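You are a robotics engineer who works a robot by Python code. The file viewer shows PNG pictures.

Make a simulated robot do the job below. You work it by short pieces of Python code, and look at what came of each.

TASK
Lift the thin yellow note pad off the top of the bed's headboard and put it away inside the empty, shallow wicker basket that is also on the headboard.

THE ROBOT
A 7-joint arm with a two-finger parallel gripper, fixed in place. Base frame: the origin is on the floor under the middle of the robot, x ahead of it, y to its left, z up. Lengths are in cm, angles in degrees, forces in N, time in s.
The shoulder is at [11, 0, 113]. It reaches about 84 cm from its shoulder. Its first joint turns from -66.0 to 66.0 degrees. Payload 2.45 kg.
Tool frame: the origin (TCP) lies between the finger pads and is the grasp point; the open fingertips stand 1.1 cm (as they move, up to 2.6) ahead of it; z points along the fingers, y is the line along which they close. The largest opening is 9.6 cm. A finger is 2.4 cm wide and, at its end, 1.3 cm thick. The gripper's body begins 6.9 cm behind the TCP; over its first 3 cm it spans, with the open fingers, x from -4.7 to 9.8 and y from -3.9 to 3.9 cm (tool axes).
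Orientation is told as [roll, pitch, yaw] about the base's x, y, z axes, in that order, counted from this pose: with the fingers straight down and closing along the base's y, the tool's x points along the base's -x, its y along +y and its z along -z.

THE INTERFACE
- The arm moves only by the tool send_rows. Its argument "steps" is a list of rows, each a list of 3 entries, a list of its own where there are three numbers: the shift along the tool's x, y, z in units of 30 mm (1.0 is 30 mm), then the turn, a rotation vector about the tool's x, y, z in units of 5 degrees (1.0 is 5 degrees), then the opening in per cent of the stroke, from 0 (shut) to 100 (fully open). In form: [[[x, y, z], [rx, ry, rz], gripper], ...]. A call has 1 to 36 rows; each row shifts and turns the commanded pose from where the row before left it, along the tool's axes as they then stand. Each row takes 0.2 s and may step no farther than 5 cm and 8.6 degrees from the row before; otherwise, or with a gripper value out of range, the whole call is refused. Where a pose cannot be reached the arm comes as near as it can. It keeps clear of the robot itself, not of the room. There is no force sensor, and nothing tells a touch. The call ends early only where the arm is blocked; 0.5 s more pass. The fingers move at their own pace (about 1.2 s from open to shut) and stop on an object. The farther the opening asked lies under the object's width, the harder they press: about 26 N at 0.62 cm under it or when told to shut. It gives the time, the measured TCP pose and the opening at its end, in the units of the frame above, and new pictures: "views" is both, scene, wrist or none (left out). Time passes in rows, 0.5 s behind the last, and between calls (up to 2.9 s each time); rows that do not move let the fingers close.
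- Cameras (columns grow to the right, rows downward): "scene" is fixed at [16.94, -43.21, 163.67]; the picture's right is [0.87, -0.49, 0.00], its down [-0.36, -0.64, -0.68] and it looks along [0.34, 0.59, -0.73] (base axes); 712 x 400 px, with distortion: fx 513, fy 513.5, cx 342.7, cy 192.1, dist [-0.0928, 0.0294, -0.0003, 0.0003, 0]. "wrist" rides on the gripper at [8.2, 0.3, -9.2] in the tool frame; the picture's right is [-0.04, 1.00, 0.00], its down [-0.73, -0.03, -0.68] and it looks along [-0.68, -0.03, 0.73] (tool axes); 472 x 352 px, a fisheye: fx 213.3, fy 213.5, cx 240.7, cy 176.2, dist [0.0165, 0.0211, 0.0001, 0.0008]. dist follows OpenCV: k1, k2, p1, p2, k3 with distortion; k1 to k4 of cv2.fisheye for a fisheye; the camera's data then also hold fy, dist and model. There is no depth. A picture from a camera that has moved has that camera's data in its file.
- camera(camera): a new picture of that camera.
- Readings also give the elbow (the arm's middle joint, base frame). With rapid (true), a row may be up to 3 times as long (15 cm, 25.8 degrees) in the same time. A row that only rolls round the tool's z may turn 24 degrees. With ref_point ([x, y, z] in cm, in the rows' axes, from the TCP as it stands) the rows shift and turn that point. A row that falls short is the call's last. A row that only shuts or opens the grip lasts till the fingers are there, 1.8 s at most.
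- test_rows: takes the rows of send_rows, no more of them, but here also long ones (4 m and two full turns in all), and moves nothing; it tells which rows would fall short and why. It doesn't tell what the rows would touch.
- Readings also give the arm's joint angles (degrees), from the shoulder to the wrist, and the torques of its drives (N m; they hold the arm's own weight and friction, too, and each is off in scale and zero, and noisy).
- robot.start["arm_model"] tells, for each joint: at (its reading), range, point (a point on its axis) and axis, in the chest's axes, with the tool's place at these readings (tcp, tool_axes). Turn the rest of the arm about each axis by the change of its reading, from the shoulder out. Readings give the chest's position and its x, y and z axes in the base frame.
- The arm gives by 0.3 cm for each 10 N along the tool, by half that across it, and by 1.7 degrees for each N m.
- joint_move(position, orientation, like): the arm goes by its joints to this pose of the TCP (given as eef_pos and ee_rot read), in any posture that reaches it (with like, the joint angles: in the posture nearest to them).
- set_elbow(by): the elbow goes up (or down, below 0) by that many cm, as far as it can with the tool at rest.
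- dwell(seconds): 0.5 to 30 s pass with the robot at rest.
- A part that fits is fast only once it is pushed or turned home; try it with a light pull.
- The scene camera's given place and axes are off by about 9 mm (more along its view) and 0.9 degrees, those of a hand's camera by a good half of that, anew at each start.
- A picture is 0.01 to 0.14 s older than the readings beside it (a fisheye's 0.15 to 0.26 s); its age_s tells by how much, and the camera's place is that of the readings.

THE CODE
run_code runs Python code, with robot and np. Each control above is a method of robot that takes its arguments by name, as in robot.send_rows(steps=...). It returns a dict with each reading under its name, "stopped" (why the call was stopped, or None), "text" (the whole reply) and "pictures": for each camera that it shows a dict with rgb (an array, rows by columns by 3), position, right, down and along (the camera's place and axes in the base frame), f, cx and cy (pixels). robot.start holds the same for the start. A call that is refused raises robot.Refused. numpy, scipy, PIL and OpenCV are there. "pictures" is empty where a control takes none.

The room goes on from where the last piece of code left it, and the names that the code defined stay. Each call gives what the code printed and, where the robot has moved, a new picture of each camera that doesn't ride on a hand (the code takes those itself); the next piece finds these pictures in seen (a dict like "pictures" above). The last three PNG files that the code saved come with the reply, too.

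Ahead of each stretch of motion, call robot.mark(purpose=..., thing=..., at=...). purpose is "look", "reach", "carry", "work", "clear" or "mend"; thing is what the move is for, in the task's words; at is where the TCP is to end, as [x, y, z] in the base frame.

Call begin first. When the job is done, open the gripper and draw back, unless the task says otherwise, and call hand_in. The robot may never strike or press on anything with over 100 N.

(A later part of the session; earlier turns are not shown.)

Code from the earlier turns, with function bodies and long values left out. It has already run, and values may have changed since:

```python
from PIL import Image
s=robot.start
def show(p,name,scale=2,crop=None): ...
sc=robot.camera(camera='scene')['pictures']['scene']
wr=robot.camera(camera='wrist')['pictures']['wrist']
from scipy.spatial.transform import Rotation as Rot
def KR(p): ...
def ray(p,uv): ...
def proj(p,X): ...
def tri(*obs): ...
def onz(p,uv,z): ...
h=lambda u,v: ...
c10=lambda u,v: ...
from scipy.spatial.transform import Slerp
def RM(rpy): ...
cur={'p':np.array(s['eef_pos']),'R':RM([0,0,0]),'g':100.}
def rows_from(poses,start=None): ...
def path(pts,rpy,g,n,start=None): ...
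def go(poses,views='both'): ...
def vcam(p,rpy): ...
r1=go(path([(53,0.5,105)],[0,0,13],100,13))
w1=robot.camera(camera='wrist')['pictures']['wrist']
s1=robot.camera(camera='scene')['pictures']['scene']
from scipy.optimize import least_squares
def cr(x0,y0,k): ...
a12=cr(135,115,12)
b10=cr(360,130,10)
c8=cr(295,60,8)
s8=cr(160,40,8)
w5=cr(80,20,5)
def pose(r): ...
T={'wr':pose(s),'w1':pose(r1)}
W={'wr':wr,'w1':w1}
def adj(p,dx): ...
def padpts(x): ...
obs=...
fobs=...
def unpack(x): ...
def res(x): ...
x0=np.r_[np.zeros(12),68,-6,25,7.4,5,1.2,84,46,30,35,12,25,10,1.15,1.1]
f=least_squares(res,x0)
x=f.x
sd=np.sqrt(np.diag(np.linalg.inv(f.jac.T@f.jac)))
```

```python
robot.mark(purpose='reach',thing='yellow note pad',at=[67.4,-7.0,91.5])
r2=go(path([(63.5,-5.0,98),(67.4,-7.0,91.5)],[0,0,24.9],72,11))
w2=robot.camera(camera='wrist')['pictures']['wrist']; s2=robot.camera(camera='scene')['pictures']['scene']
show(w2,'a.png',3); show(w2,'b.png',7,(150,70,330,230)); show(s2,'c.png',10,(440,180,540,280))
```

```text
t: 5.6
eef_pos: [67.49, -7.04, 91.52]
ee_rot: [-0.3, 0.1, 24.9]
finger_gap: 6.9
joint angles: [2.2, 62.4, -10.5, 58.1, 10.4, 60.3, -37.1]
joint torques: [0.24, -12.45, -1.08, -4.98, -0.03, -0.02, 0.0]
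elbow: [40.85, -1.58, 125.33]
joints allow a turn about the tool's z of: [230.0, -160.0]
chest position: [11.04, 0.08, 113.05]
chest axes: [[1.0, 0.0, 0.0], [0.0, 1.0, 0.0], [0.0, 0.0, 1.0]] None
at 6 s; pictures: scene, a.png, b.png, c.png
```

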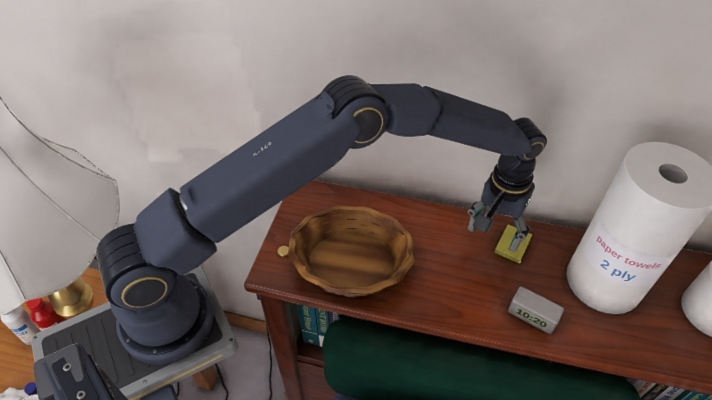

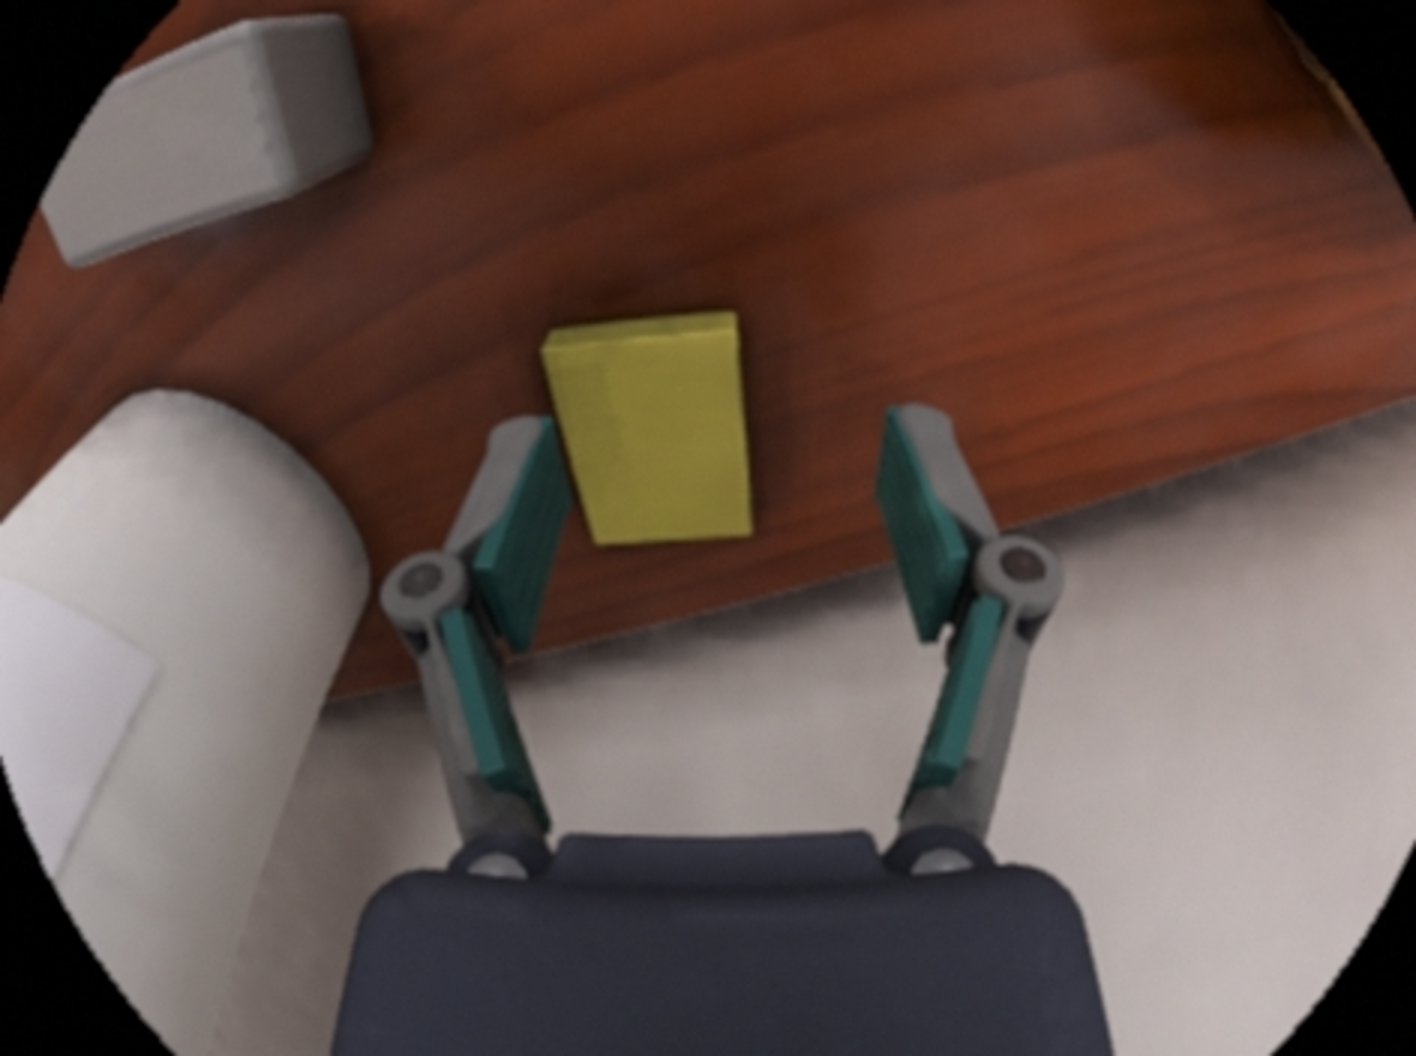

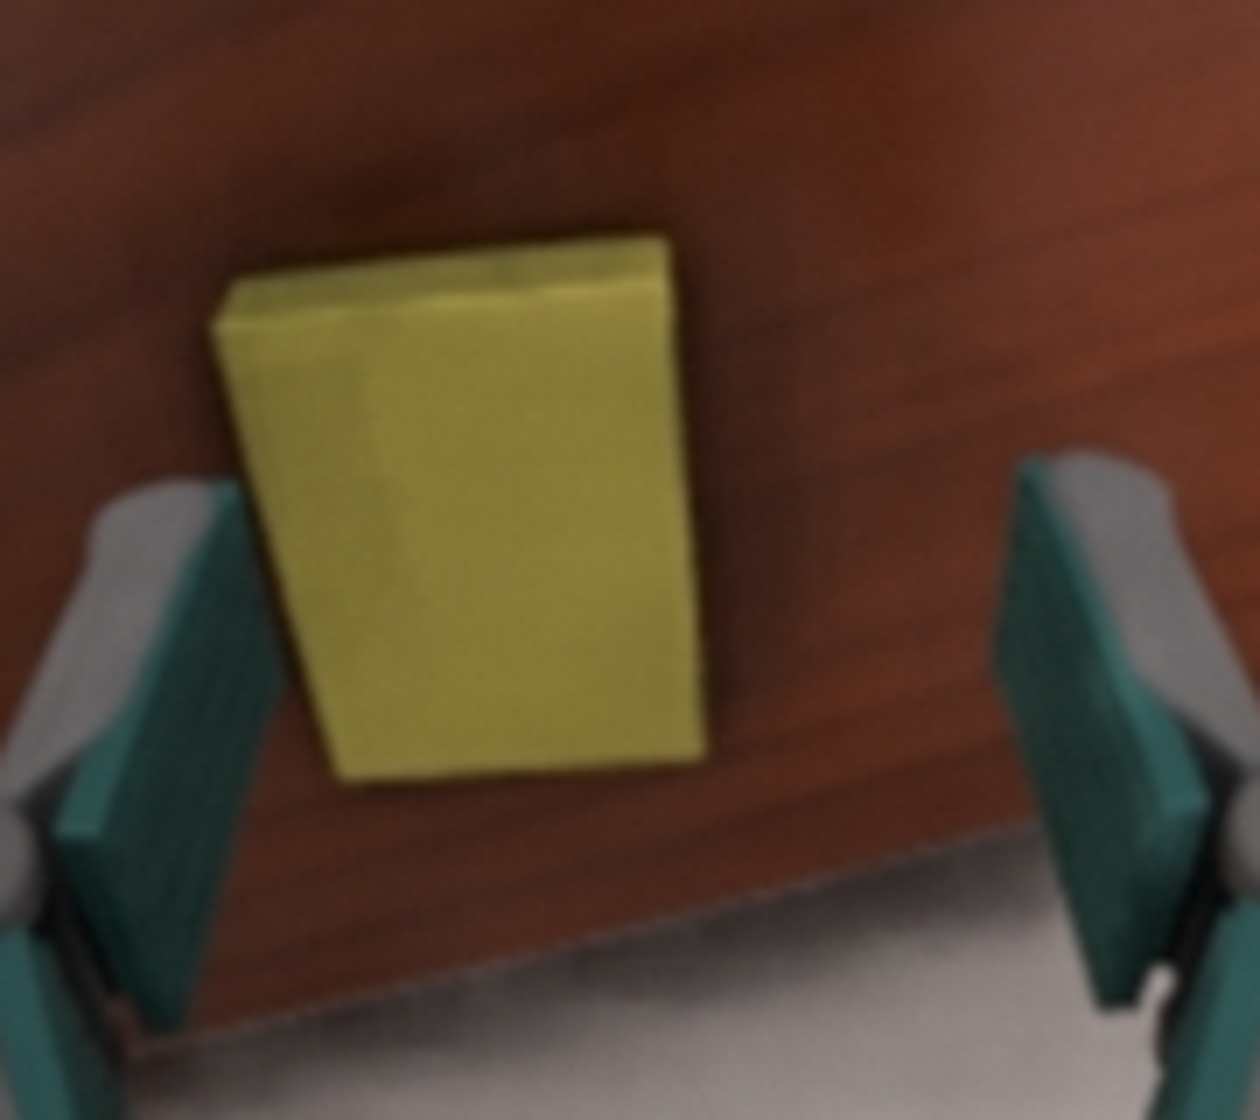

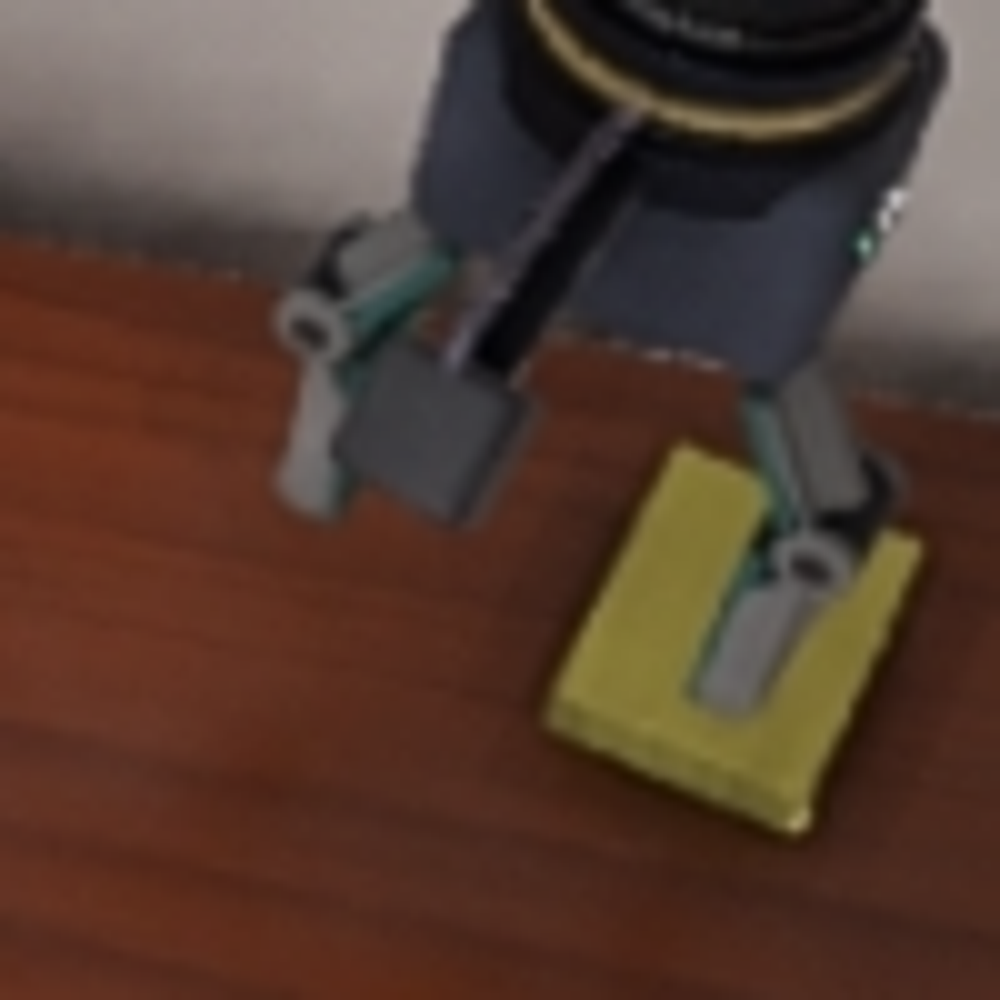

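```python
w2b=robot.camera(camera='wrist')['pictures']['wrist']; s2b=robot.camera(camera='scene')['pictures']['scene']
def ymask(p):
    a=p['rgb'].astype(int); return (a[...,1]>0.8*a[...,0])&(a[...,1]-a[...,2]>45)&(a[...,0]>100)&(a[...,0]>=a[...,1])
for n,p,box in [('w2',w2,(170,90,270,200)),('w2b',w2b,(170,90,270,200)),('s1',s1,(450,210,550,280)),('s2',s2,(450,210,550,280)),('s2b',s2b,(450,210,550,280))]:
    m=ymask(p)[box[1]:box[3],box[0]:box[2]]; v,u=np.nonzero(m); print(n,m.sum(),u.mean()+box[0],v.mean()+box[1])
b7=cr(150,70,7); c2=cr(440,180,10)
T['w2']=pose(r2); W['w2']=w2
obs2=[('w2','A',b7(706,759),.4),('w2','B',b7(340,785),.4),('w2','C',b7(212,324),.4),('w2','D',b7(671,282),.4),('w2','D_',b7(668,235),.4),('w2','C_',b7(236,281),.5),
('sc','A',c2(682,440),.4),('sc','B',c2(927,543),.4),('sc','C_',c2(802,840),.5),('sc','D_',c2(540,724),.5),('sc','D',c2(552,695),.5)]
fobs2=[('w2',(1,-1),b7(238,482),.7),('w2',(-1,-1),b7(287,680),1),('w2',(1,1),b7(1020,459),.7),('w2',(-1,1),b7(992,660),.7),('sc',(1,-1),c2(688,698),.7),('sc',(1,1),c2(342,518),1)]
def res2(x):
    r=list(res(x)); cams,_=unpack(x); pts=padpts(np.r_[x[27:30],x[15:19]])
    for c,n,uv,sg in obs2: r+=list((proj(cams[c],pts[n])[0]-uv)/sg)
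    for c,(a,b),uv,sg in fobs2:
        X=T['w2'][0]+T['w2'][1]@np.array([a*x[25],b*3.45,x[30]]); r+=list((proj(cams[c],X)[0]-uv)/sg)
    return np.array(r)
f=least_squares(res2,np.r_[x[:27],71,-9,25,2]); x2=f.x; sd=np.sqrt(np.diag(np.linalg.inv(f.jac.T@f.jac)))
print(x2[:6],x2[6:12]);print(x2[12:19],sd[12:19]);print(x2[19:27]);print(x2[27:],sd[27:]);print(f.fun)
d=np.abs(s2b['rgb'].astype(int)-sc['rgb'].astype(int)).clip(0,85)*3
Image.fromarray(d.astype(np.uint8)).resize((1424,800)).save('a.png')
```

```text
w2 4216 218.04340607210628 141.91722011385198
w2b 4260 218.00352112676057 141.91643192488263
s1 872 486.8761467889908 249.28325688073394
s2 550 511.09636363636366 244.3490909090909
s2b 548 511.12226277372264 244.41970802919707
[ 4.01 -0.7   0.29  1.02  3.68 -1.53] [-0.48  0.42  0.52 -2.14 -1.69 -0.12]
[65.85 -6.48 25.78  6.78  4.93  1.19 84.74] [0.08 0.06 0.38 0.05 0.03 0.06 0.14]
[43.14 30.43 32.78 13.32 23.43 10.5   1.16  1.12]
[70.21 -7.79 28.07  2.18] [0.07 0.04 0.25 0.09]
[ 2.05  0.16  2.18 -1.22  2.52 -2.03  1.36 -1.29  2.35 -0.45  1.94  0.44
  0.79 -2.05  0.02 -2.32  2.04 -2.28  2.33 -4.19  1.14 -3.    0.56 -1.11
 -0.14 -1.16 -1.26  3.29  2.02 -1.88 -1.67 -0.37 -0.86  1.62 -1.85 -1.36
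 -1.59  1.4   3.07  0.16  0.99 -0.21  2.32 -0.72  2.44 -1.5   2.91 -2.46
  3.59 -3.32  1.05 -2.17 -2.07  4.51  6.69 -1.17  0.33  1.7   6.14 -2.55
 -1.59  1.39  1.29 -6.11 -4.84 -0.33  0.11  0.27 -1.37  2.36 -1.95  2.53
  0.06  1.87 -1.56 -0.34 -1.85  1.89 -0.28  1.45 -4.34  2.19 -3.44  2.82
 -7.09  2.35 -5.34  2.74 -5.75  1.02 -0.32 -1.13 -1.04  0.42 -0.34 -1.91
 -0.63 -0.33 10.46 -2.53  6.43 -1.01]
at 6 s; pictures: a.png
```

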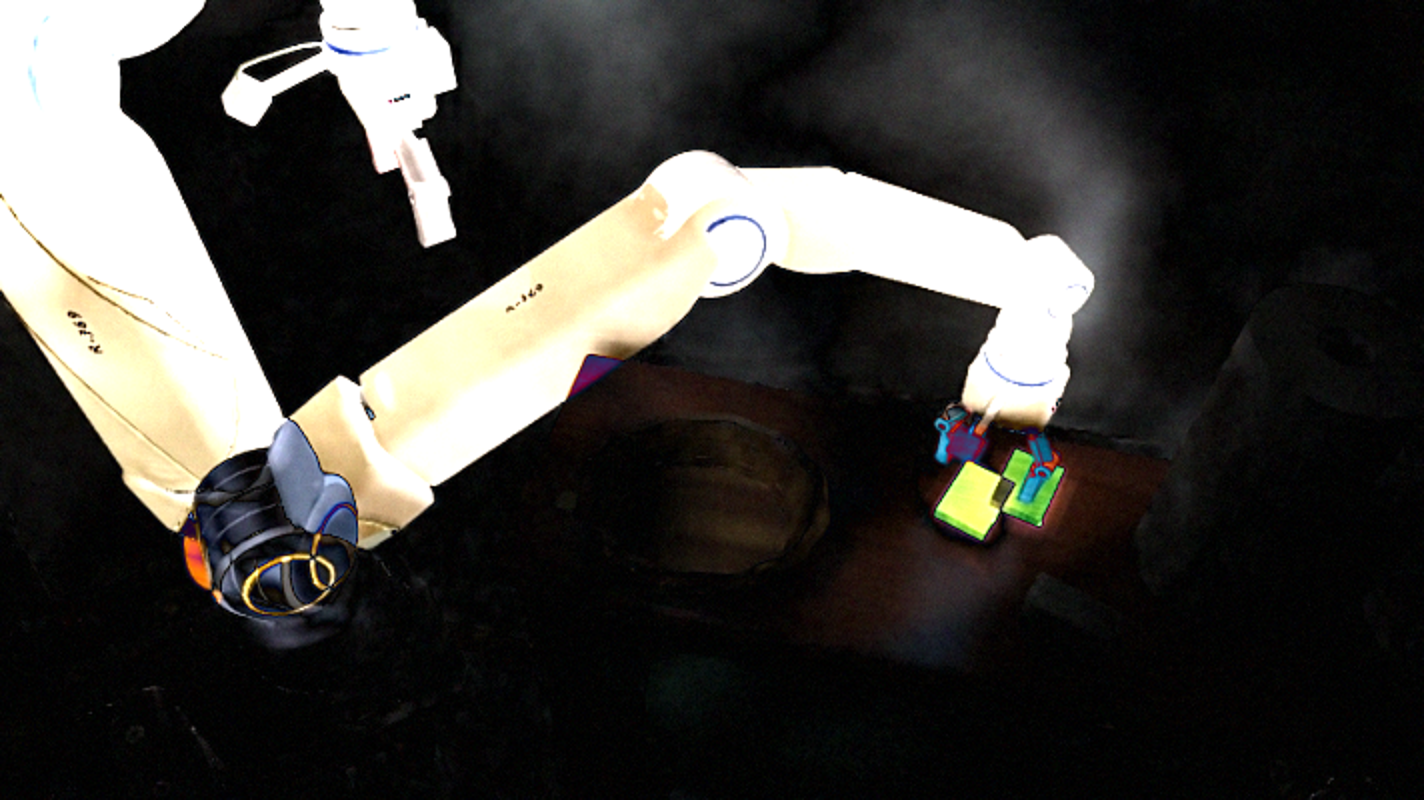

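```python
cams,_=unpack(x)
for c,n,uv,sg in obs2:
    print(c,n,onz(cams[c],uv,x[18]+(0 if '_' in n else x[17])))
for n in ['A','B','D','C_','D_']:
    print(n,tri(*[(cams[c],uv) for c,m,uv,sg in obs2 if m==n]))
for c,(a,b),uv,sg in fobs2:
    X=T['w2'][0]+T['w2'][1]@np.array([a*1.2,b*3.45,2.0]); print(c,a,b,proj(cams[c],X)[0]-uv)
print({k:v for k,v in w2.items() if k!='rgb'}); print({k:v for k,v in w2b.items() if k!='rgb'}); print({k:v for k,v in s2b.items() if k!='rgb'})
print(vcam(r2['eef_pos'],r2['ee_rot'])['position'])
show(w2b,'a.png',3); show(s2b,'b.png',10,(440,180,540,280)); show(r2['pictures']['wrist'],'c.png',3)
```

```text
w2 A [72.52 -3.71 85.6 ]
w2 B [74.96 -8.2  85.6 ]
w2 C [ 68.6 -11.5  85.6]
w2 D [66.28 -6.96 85.6 ]
w2 D_ [66.25 -6.99 84.41]
w2 C_ [ 68.64 -11.49  84.41]
sc A [74.85 -4.46 85.6 ]
sc B [77.25 -8.88 85.6 ]
sc C_ [ 71.13 -12.37  84.41]
sc D_ [68.62 -7.75 84.41]
sc D [68.48 -7.88 85.6 ]
A (array([88.39,  4.39, 67.12]), [0.26, 0.26])
B (array([79.98, -7.4 , 81.31]), [0.54, 0.54])
D (array([66.26, -8.1 , 87.64]), [1.09, 1.09])
C_ (array([ 70.39, -11.93,  83.52]), [1.16, 1.16])
D_ (array([65.97, -8.26, 87.17]), [1.09, 1.09])
w2 1 -1 [-3.03  0.43]
w2 -1 -1 [-2.72  1.67]
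w2 1 1 [-1.53 -0.24]
w2 -1 1 [-1.73  1.37]
sc 1 -1 [-1.44 -0.86]
sc 1 1 [-1.43  0.17]
{'position': array([ 59.84, -10.01, 100.73]), 'right': array([-0.38,  0.92, -0.  ]), 'down': array([0.68, 0.28, 0.68]), 'along': array([ 0.63,  0.26, -0.73]), 'f': 213.3, 'cx': 240.7, 'cy': 176.2, 'fy': 213.5, 'dist': array([0.02, 0.02, 0.  , 0.  ]), 'model': 'fisheye', 'age_s': 0.192}
{'position': array([ 59.84, -10.01, 100.73]), 'right': array([-0.38,  0.92, -0.  ]), 'down': array([0.68, 0.28, 0.68]), 'along': array([ 0.63,  0.26, -0.73]), 'f': 213.3, 'cx': 240.7, 'cy': 176.2, 'fy': 213.5, 'dist': array([0.02, 0.02, 0.  , 0.  ]), 'model': 'fisheye', 'age_s': 0.192}
{'position': array([ 16.94, -43.21, 163.67]), 'right': array([ 0.87, -0.49,  0.  ]), 'down': array([-0.36, -0.64, -0.68]), 'along': array([ 0.34,  0.59, -0.73]), 'f': 513.0, 'cx': 342.7, 'cy': 192.1, 'fy': 513.5, 'dist': array([-0.09,  0.03, -0.  ,  0.  ,  0.  ]), 'model': 'radial', 'age_s': 0.108}
[ 59.92 -10.07 100.89]
at 6 s; pictures: a.png, b.png, c.png
```

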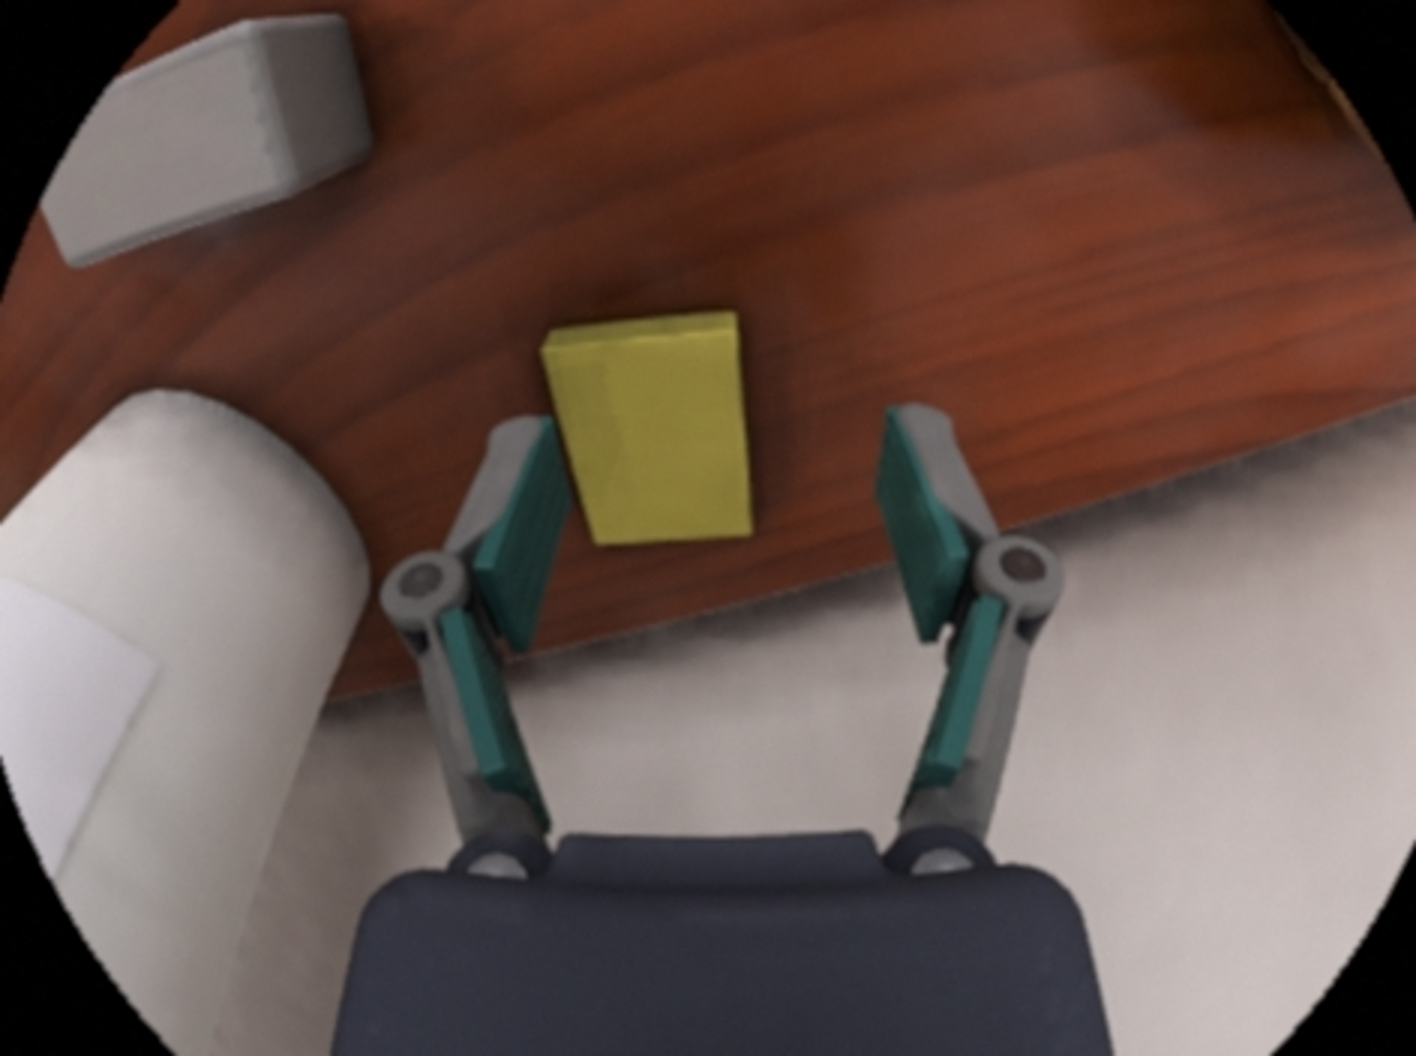

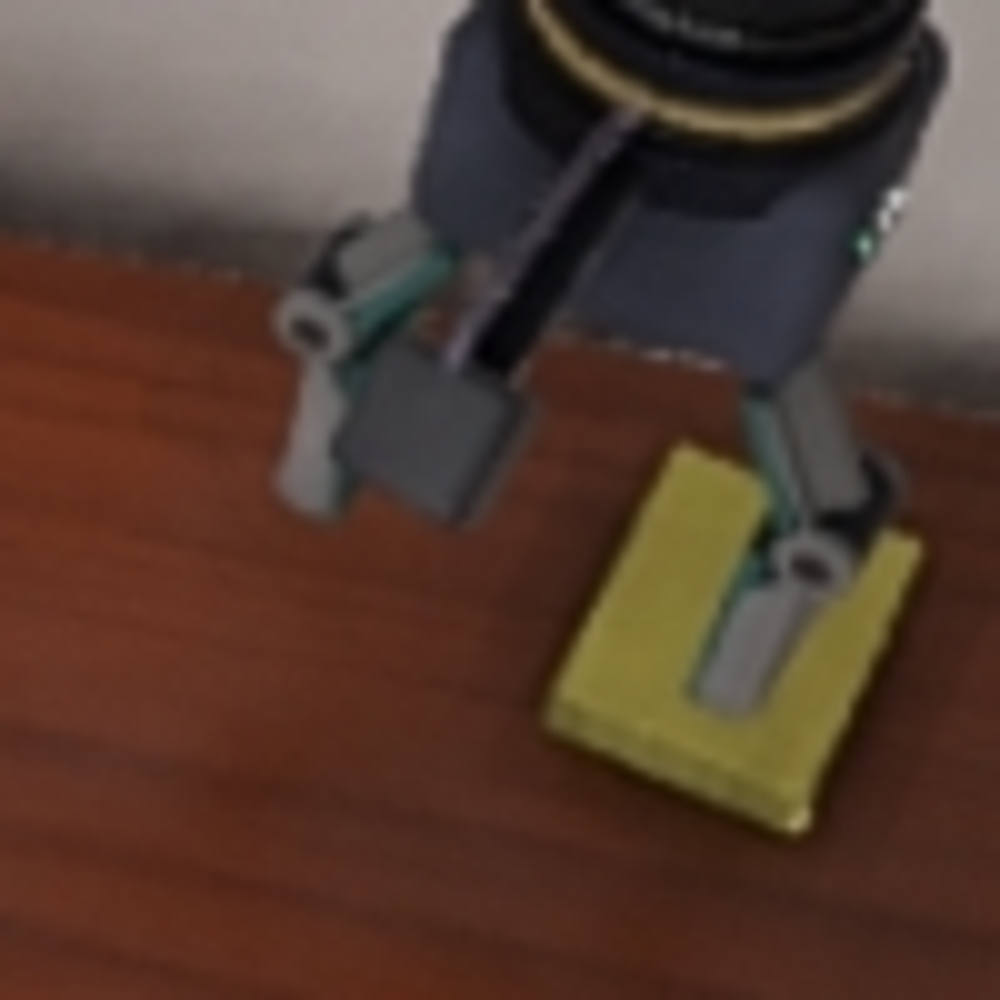

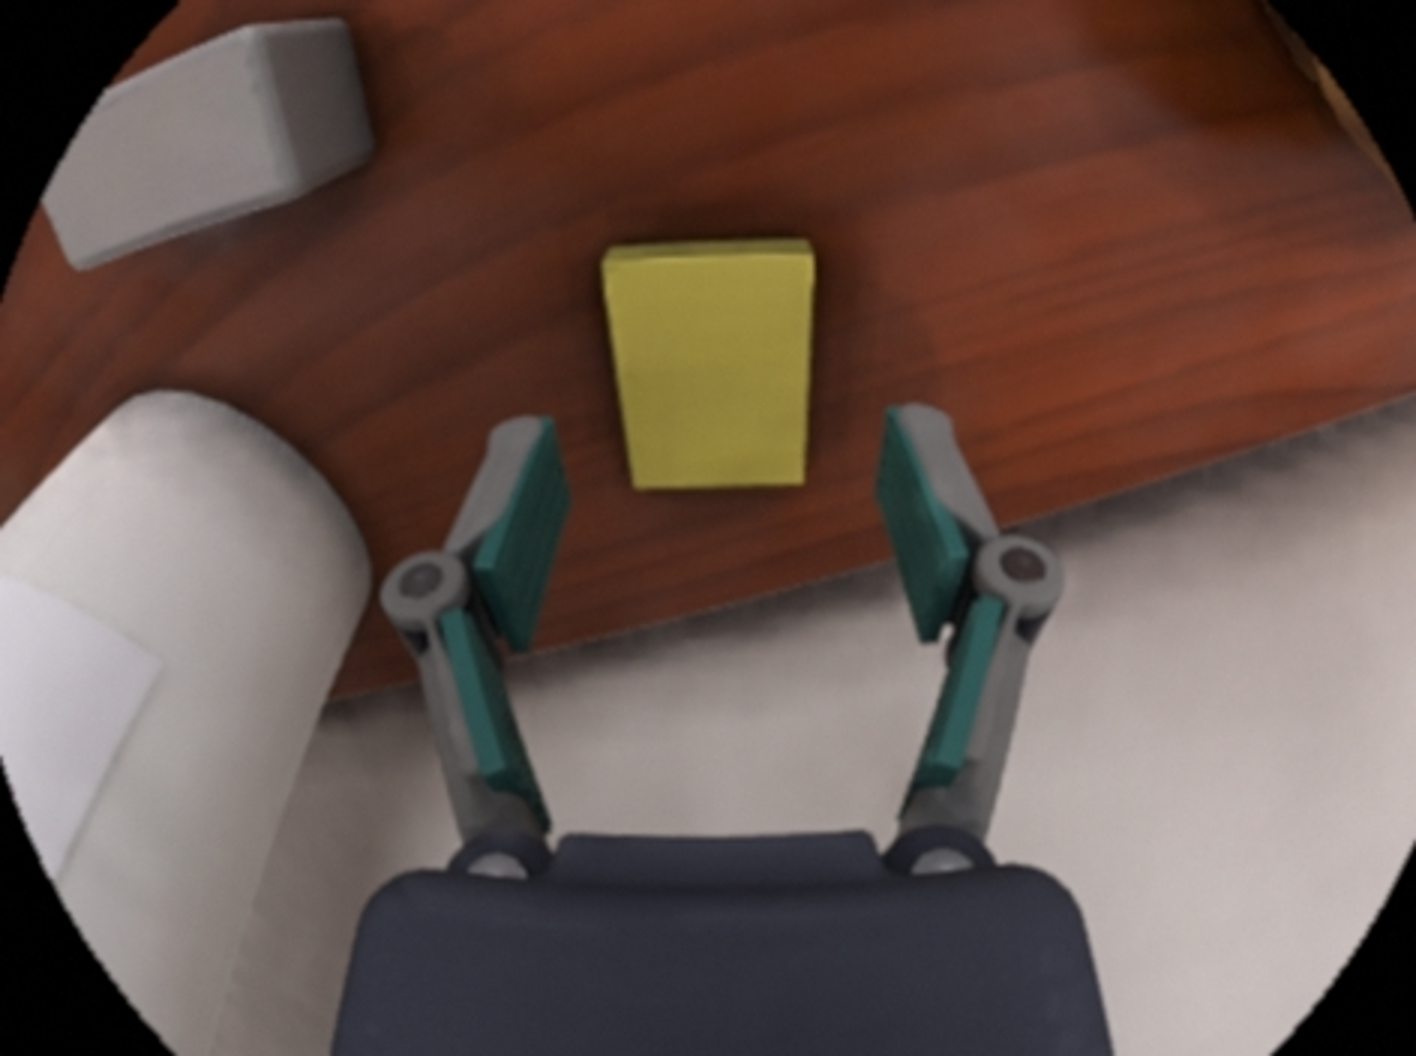

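```python
print(robot.camera(camera='wrist')['text'])
r3=robot.dwell(seconds=1.0); print(r3['text'])
w3=robot.camera(camera='wrist')['pictures']['wrist']; s3=robot.camera(camera='scene')['pictures']['scene']
show(w3,'a.png',3); show(w3,'b.png',7,(130,70,330,230)); show(s3,'c.png',10,(460,180,560,280))
```

```text
taken
t: 6.7
eef_pos: [67.47, -7.02, 91.55]
ee_rot: [-0.3, 0.0, 24.9]
finger_gap: 6.9
joint angles: [2.1, 62.3, -10.5, 58.3, 10.4, 60.1, -37.1]
joint torques: [0.22, -11.99, -1.19, -5.33, -0.02, 0.02, 0.03]
elbow: [40.84, -1.5, 125.72]
chest position: [11.04, 0.08, 113.05]
chest axes: [[1.0, 0.0, 0.0], [0.0, 1.0, 0.0], [0.0, 0.0, 1.0]]
at 7 s; pictures: scene, a.png, b.png, c.png
```

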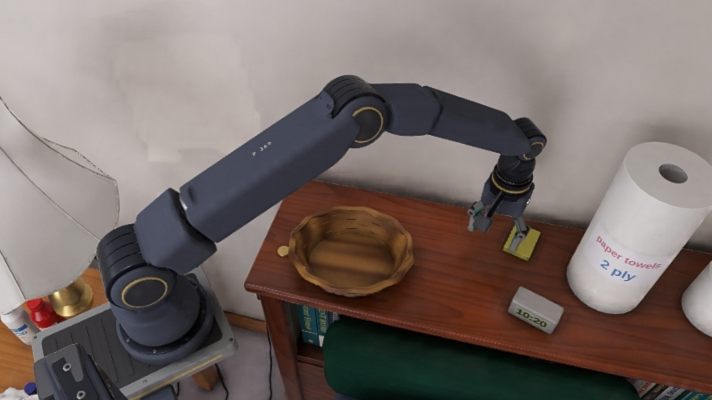

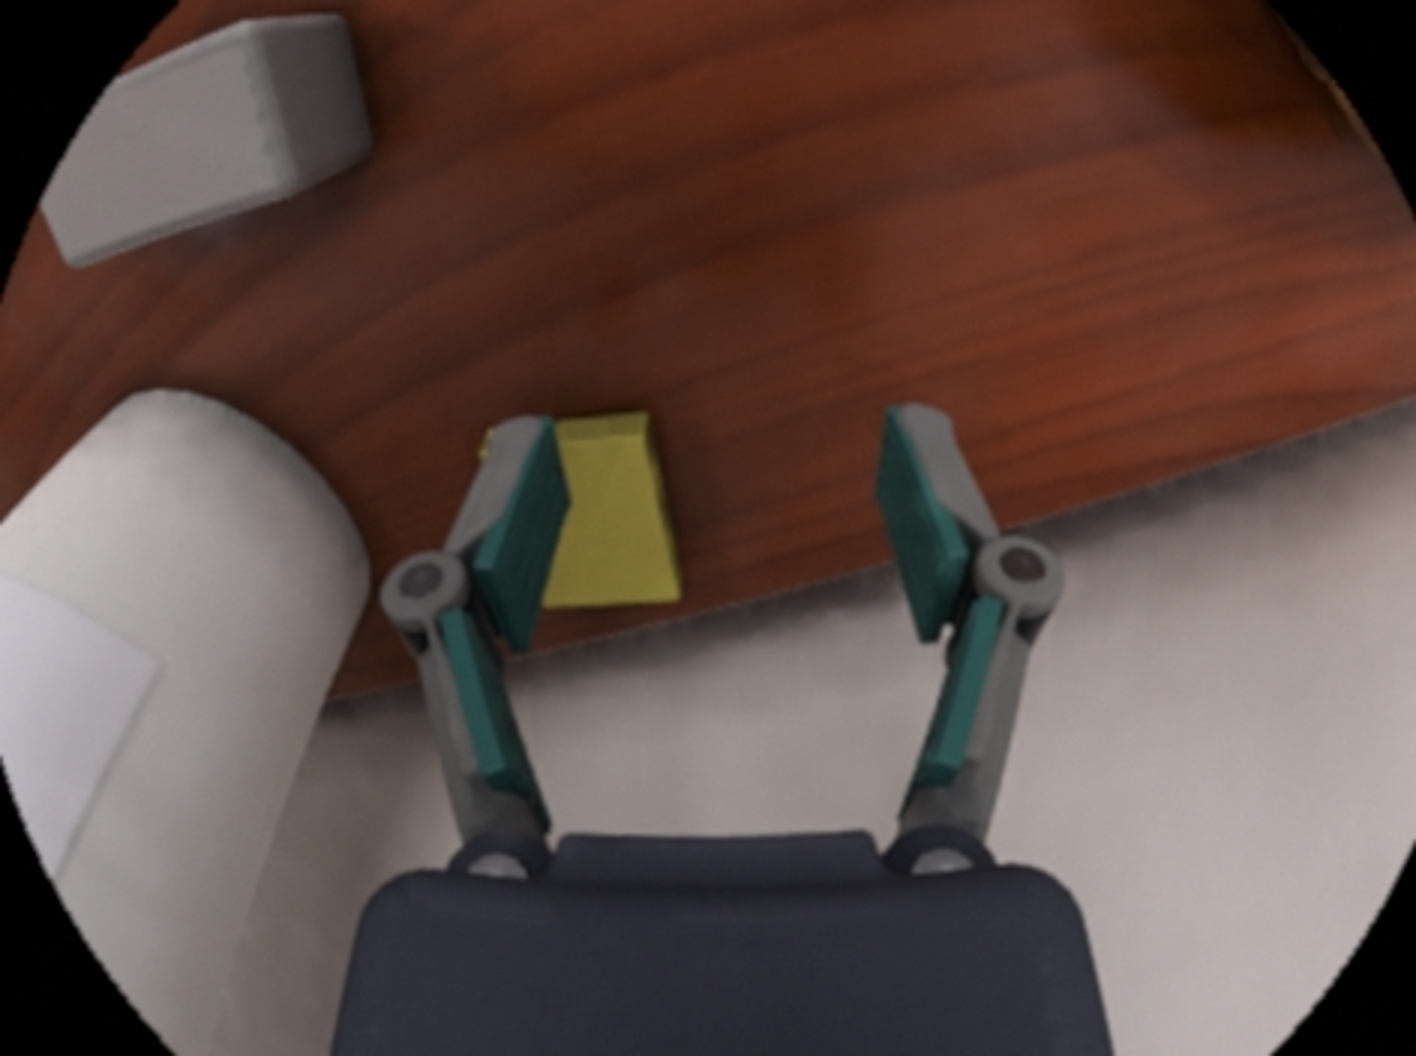

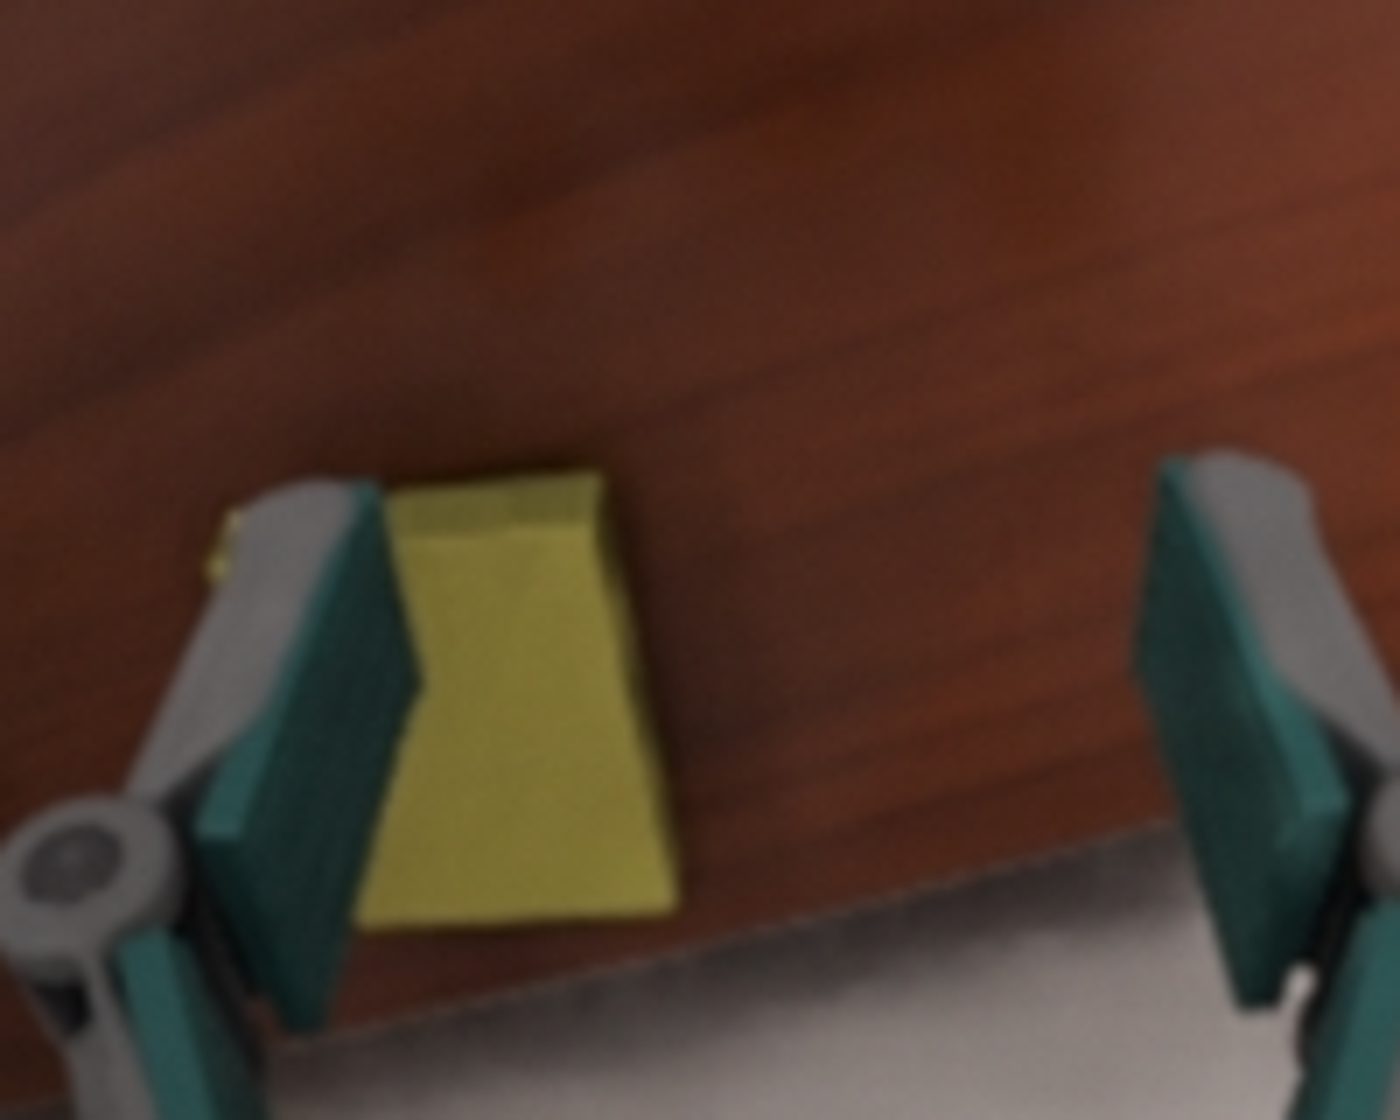

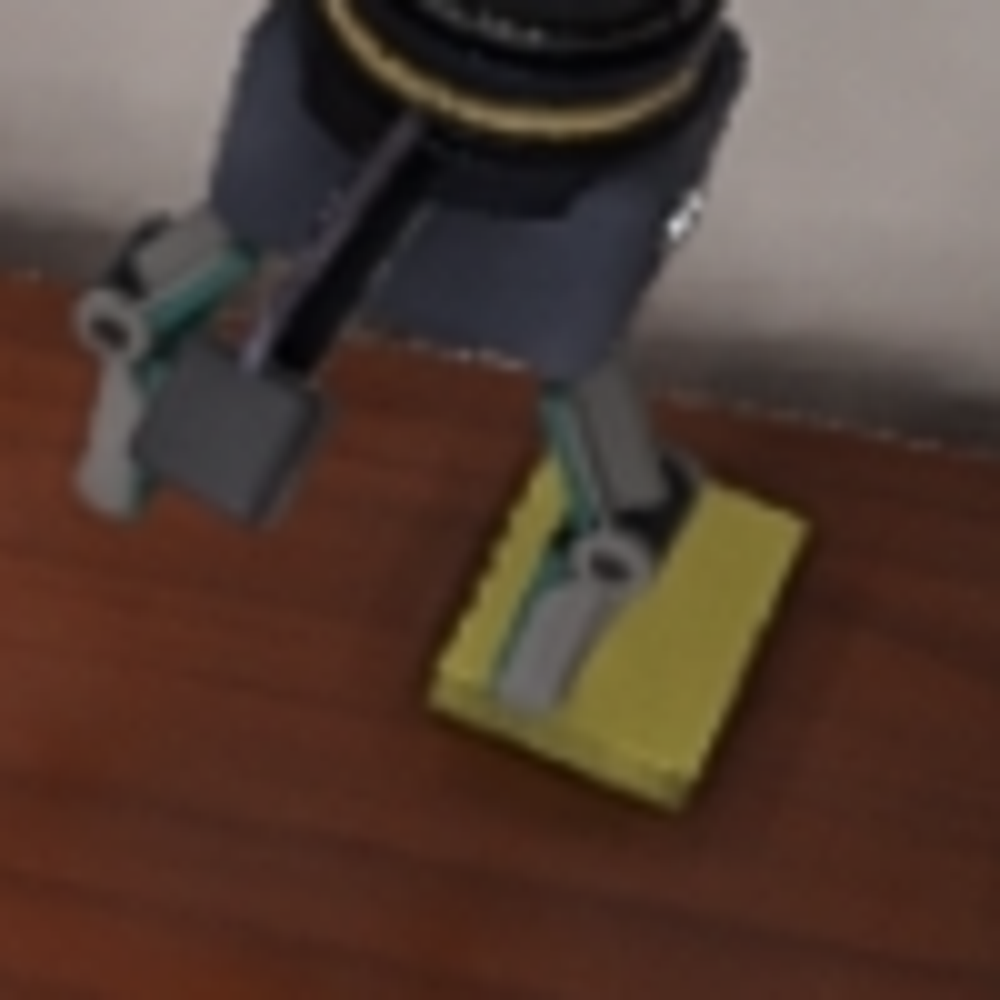

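```python
for r_,w_ in [(s,wr),(r1,r1['pictures']['wrist']),(r1,w1),(r2,r2['pictures']['wrist']),(r2,w2),(r3,w3)]:
    p_,R_=pose(r_); print(np.round(R_.T@(w_['position']-p_),3),np.round((KR(w_)[1]@R_).ravel(),3).tolist())
b7n=cr(130,70,7); c3=cr(460,180,10); t3=cr(0,0,3)
obs3=[('w3','A',b7n(681,911),.4),('w3','D',b7n(588,524),.5),('w3','D_',b7n(603,469),.5),('w3','C',b7n(206,568),.7),('w3','C_',b7n(232,510),.8),
('sc','B',c3(812,523),.4),('sc','C_',c3(678,815),.5),('sc','D_',c3(425,703),.5),('sc','D',c3(436,674),.5),('sc','C',c3(692,785),.6)]
cams,_=unpack(x); cams['w3']=adj(w3,x[6:12])
for c,n,uv,sg in obs3: print(c,n,onz(cams[c],uv,x[18]+(0 if '_' in n else x[17])))
for uv in [(330,700),(600,640),(850,573),(1100,501),(1400,402)]: print('back edge',onz(cams['w3'],t3(*uv),x[18]))
for uv in [(165,390),(260,425),(340,500),(370,570)]: print('roll foot',onz(cams['w3'],t3(*uv),x[18]))
for uv in [(589,354),(880,406),(1170,459),(1400,503)]: print('sc back edge',onz(cams['sc'],h(*uv),x[18]))
```

```text
[ 8.16  0.39 -9.36] [-0.04, 0.999, -0.001, -0.734, -0.03, -0.679, -0.678, -0.026, 0.734]
[ 8.29  0.34 -9.26] [-0.041, 0.999, -0.001, -0.732, -0.03, -0.681, -0.68, -0.027, 0.732]
[ 8.29  0.34 -9.26] [-0.041, 0.999, -0.001, -0.732, -0.03, -0.681, -0.68, -0.027, 0.732]
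[ 8.19  0.47 -9.19] [-0.043, 0.999, -0.001, -0.733, -0.032, -0.679, -0.678, -0.028, 0.734]
[ 8.21  0.48 -9.2 ] [-0.043, 0.999, -0.001, -0.733, -0.032, -0.679, -0.679, -0.028, 0.734]
[ 8.18  0.47 -9.19] [-0.043, 0.999, -0.0, -0.734, -0.032, -0.679, -0.678, -0.029, 0.734]
w3 A [76.38 -4.66 85.6 ]
w3 D [70.22 -8.14 85.6 ]
w3 D_ [70.17 -8.08 84.41]
w3 C [ 72.66 -12.54  85.6 ]
w3 C_ [ 72.58 -12.55  84.41]
sc B [79.06 -9.38 85.6 ]
sc C_ [ 72.78 -12.69  84.41]
sc D_ [70.37 -8.21 84.41]
sc D [70.2  -8.33 85.6 ]
sc C [ 72.64 -12.78  85.6 ]
back edge [ 94.11 -19.32  84.41]
back edge [81.46 -6.48 84.41]
back edge [73.9   0.96 84.41]
back edge [67.04  7.94 84.41]
back edge [56.3  18.66 84.41]
roll foot [ 75.19 -25.25  84.41]
roll foot [ 75.39 -20.95  84.41]
roll foot [ 77.8  -17.7   84.41]
roll foot [ 81.29 -16.45  84.41]
sc back edge [44.59 29.61 84.41]
sc back edge [67.27  7.56 84.41]
sc back edge [ 88.21 -12.99  84.41]
sc back edge [104.01 -28.85  84.41]
at 7 s; pictures: none, as the robot has not moved
```

```python
T['w3']=pose(r3); W['w3']=w3
obs2w=[o for o in obs2 if o[0]=='w2']
fobs3=[('w3',)+o[1:] for o in fobs2 if o[0]=='w2']+[o for o in fobs2 if o[0]=='sc']
def res3(x):
    cams,pts=unpack(x); r=[]
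    dT={'wr':x[34:37],'w1':x[37:40],'w3':x[40:43]}
    for c,n,uv,sg in obs: r+=list((proj(cams[c],pts[n])[0]-uv)/sg)
    for c,t,(a,b),uv,sg in fobs:
        X=T[t][0]+dT[t]+T[t][1]@np.array([a*x[25],b*4.8,x[26]]); r+=list((proj(cams[c],X)[0]-uv)/sg)
    pts=padpts(np.r_[x[27:30],x[15:19]])
    for c,n,uv,sg in obs3: r+=list((proj(cams[c],pts[n])[0]-uv)/sg)
    pts=padpts(np.r_[x[31:34],x[15:19]])
    for c,n,uv,sg in obs2w: r+=list((proj(cams[c],pts[n])[0]-uv)/sg)
    for c,(a,b),uv,sg in fobs3:
        X=T['w3'][0]+dT['w3']+T['w3'][1]@np.array([a*x[25],b*3.45,x[30]]); r+=list((proj(cams[c],X)[0]-uv)/sg)
    r+=list(x[:6]/[.6,.6,.9,.6,.6,.6])+list(x[6:12]/[.3,.3,.4,.35,.35,.35])+[(x[25]-1.15)/.1,(x[26]-1.1)/.06]+list(x[34:43]/.07)
    return np.array(r)
f=least_squares(res3,np.r_[x[:27],74.5,-8.6,29,2,70.6,-7.6,27,np.zeros(9)]); x3=f.x; sd=np.sqrt(np.diag(np.linalg.inv(f.jac.T@f.jac)))
print(x3[:6],x3[6:12]);print(x3[12:19],sd[12:19]);print(x3[19:27]);print(x3[27:],sd[27:31]);print(np.sqrt(np.mean(f.fun**2)),np.abs(f.fun).max())
cams,_=unpack(x3)
# basket rim (outer edge) in three views
s4=cr(260,170,4)
rim={'sc':[s4(*q) for q in [(113,325),(122,255),(185,187),(300,148),(400,145),(470,165),(545,195),(608,265),(620,355),(560,440),(470,487),(230,462),(160,420)]],
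'wr':[w5(*q) for q in [(420,352),(310,370),(215,455),(190,560),(210,655),(470,775),(565,735),(628,620),(620,495),(555,400)]],
'w1':[t3(*q) for q in [(572,10),(557,85),(585,185),(610,222),(700,292),(830,308),(960,275),(1080,190),(1143,65)]]}
def rres(b):
    r=[]
    for c,L in rim.items():
        for uv in L:
            X=onz(cams[c],uv,b[5])[:2]-b[:2]; a=np.radians(b[2]); u=X@[np.cos(a),np.sin(a)]; v=X@[-np.sin(a),np.cos(a)]
            r.append((np.hypot(u/b[3],v/b[4])-1)*10)
    return r
fb=least_squares(rres,[44,3,-40,11,9,90]); print(fb.x,fb.fun)
flo={'sc':[s4(*q) for q in [(197,370),(215,315),(260,280),(340,275),(450,285),(520,310),(537,360),(525,415)]],
'wr':[w5(*q) for q in [(295,520),(320,440),(400,395),(560,430),(570,510),(520,600),(440,660),(330,620)]],
'w1':[t3(*q) for q in [(668,20),(665,110),(710,175),(790,205),(900,175),(985,110),(1020,30)]]}
rim_=rim; rim=flo; ff=least_squares(rres,[44,3,-40,8,6,85]); print(ff.x,ff.fun); rim=rim_
```

```text
[-0.18 -0.15 -0.82  0.54  0.69 -0.74] [-0.19 -0.1   0.4   0.05 -0.8   0.06]
[67.37 -6.86 25.02  7.09  5.08  1.2  84.44] [0.11 0.08 0.38 0.05 0.04 0.05 0.15]
[44.38 30.09 33.84 12.89 24.35 10.1   1.18  1.09]
[74.45 -8.66 28.91  2.17 70.53 -7.65 27.66 -0.    0.    0.   -0.03 -0.05
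  0.    0.    0.07 -0.  ] [0.11 0.07 0.35 0.14]
0.6610000577200722 2.2854613655651046
[ 43.8    4.11 -38.93  11.68   9.8   89.45] [-0.18 -0.02  0.03 -0.08  0.04 -0.21  0.14  0.01 -0.09 -0.17  0.   -0.21
 -0.02 -0.    0.13  0.21  0.    0.01 -0.24  0.23 -0.03  0.03  0.15 -0.12
  0.13  0.06  0.04  0.16 -0.03 -0.05  0.09 -0.08]
[ 43.66   3.97 -38.49   8.39   6.45  84.22] [-0.56 -0.07  0.37 -0.69  0.05  1.19  0.01 -0.75  0.06  0.38 -0.57  0.61
 -0.14 -1.46 -0.5  -0.39  0.21  0.09  0.12  0.47  0.2   0.42  0.27]
at 7 s; pictures: none, as the robot has not moved
```

```python
YAW=29.0; ORI=[0,-12,YAW]
e=np.array([np.cos(np.radians(YAW)),np.sin(np.radians(YAW)),0])
G=np.array([74.45,-8.66,87.25])-0.6*e
def bez(P,n,ease=0.75):
    from math import comb
    P=np.array(P,float);k=len(P)-1
    tt=np.linspace(0,1,400); C=sum(comb(k,i)*((1-tt)**(k-i)*tt**i)[:,None]*P[i] for i in range(k+1))
    d=np.r_[0,np.cumsum(np.linalg.norm(np.diff(C,axis=0),axis=1))]; d/=d[-1]
    t=np.arange(1,n+1)/n; u=ease*(0.5-0.5*np.cos(np.pi*t))+(1-ease)*t
    return np.array([np.interp(u,d,C[:,j]) for j in range(3)]).T,u
Pp,u=bez([cur['p'],[G[0]-1.2,G[1],91.8],[G[0],G[1],92],[G[0],G[1],90],G],10)
sl=Slerp([0,1],Rot.from_matrix([cur['R'],RM(ORI)]))
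down=[(q,sl(min(1,uu/0.75)).as_matrix(),72) for q,uu in zip(Pp,u)]
print(Pp)
print(robot.test_rows(steps=rows_from(down))['text'])
B=np.array([43.75,4.05,88.0])-0.6*e
Pc,u=bez([G,G+[0,0,9],G+[-6,2,12],B+[5,-2,13],B+[0,0,11],B+[0,0,4]],16)
print(Pc)
print(robot.test_rows(steps=rows_from(down+[(q,RM(ORI),72) for q in Pc]+[(B,RM(ORI),72)]))['text'])
```

```text
[[67.82 -7.15 91.52]
 [68.57 -7.42 91.57]
 [69.62 -7.78 91.62]
 [70.88 -8.19 91.65]
 [72.26 -8.59 91.55]
 [73.45 -8.88 90.85]
 [73.85 -8.94 89.6 ]
 [73.92 -8.95 88.5 ]
 [73.92 -8.95 87.69]
 [73.93 -8.95 87.25]]
every row is in reach
[[73.89 -8.94 88.22]
 [73.69 -8.87 89.78]
 [73.   -8.61 91.79]
 [71.48 -8.03 93.88]
 [69.13 -7.09 95.64]
 [66.21 -5.9  96.97]
 [62.94 -4.55 97.92]
 [59.49 -3.11 98.54]
 [56.01 -1.65 98.85]
 [52.63 -0.22 98.84]
 [49.5   1.12 98.47]
 [46.76  2.28 97.66]
 [44.68  3.15 96.27]
 [43.59  3.61 94.51]
 [43.27  3.74 92.97]
 [43.23  3.76 92.  ]]
every row is in reach
at 7 s; pictures: scene
```

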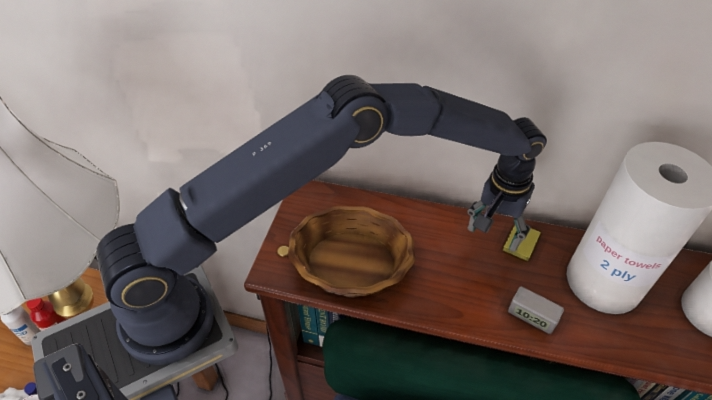

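```python
robot.mark(purpose='reach',thing='yellow note pad',at=G.round(2).tolist())
r4=go(down)
w4=robot.camera(camera='wrist')['pictures']['wrist']; s4p=robot.camera(camera='scene')['pictures']['scene']
show(w4,'a.png',3); show(w4,'b.png',7,(150,70,330,230)); show(s4p,'c.png',10,(470,180,570,280))
pp=padpts(np.r_[x3[27:30],x3[15:19]]); c4=adj(w4,x3[6:12])
for k,v in pp.items(): print(k,((proj(c4,v)[0]-[150,70]+.5)*7).round())
```

```text
t: 9.0
eef_pos: [74.06, -9.09, 87.26]
ee_rot: [0.2, -11.9, 29.2]
finger_gap: 6.9
joint angles: [9.5, 75.9, -4.2, 38.5, 14.0, 57.3, -46.0]
joint torques: [0.17, -13.5, -0.06, -5.67, 0.19, -0.16, -0.04]
elbow: [42.67, -5.58, 118.16]
joints allow a turn about the tool's z of: [230.0, -140.0]
chest position: [11.04, 0.08, 113.05]
chest axes: [[1.0, 0.0, 0.0], [0.0, 1.0, 0.0], [0.0, 0.0, 1.0]] None
A_ [866. 721.]
B_ [421. 734.]
C_ [303. 211.]
D_ [946. 190.]
A [878. 810.]
B [414. 823.]
C [279. 303.]
D [974. 281.]
at 9 s; pictures: scene, a.png, b.png, c.png
```

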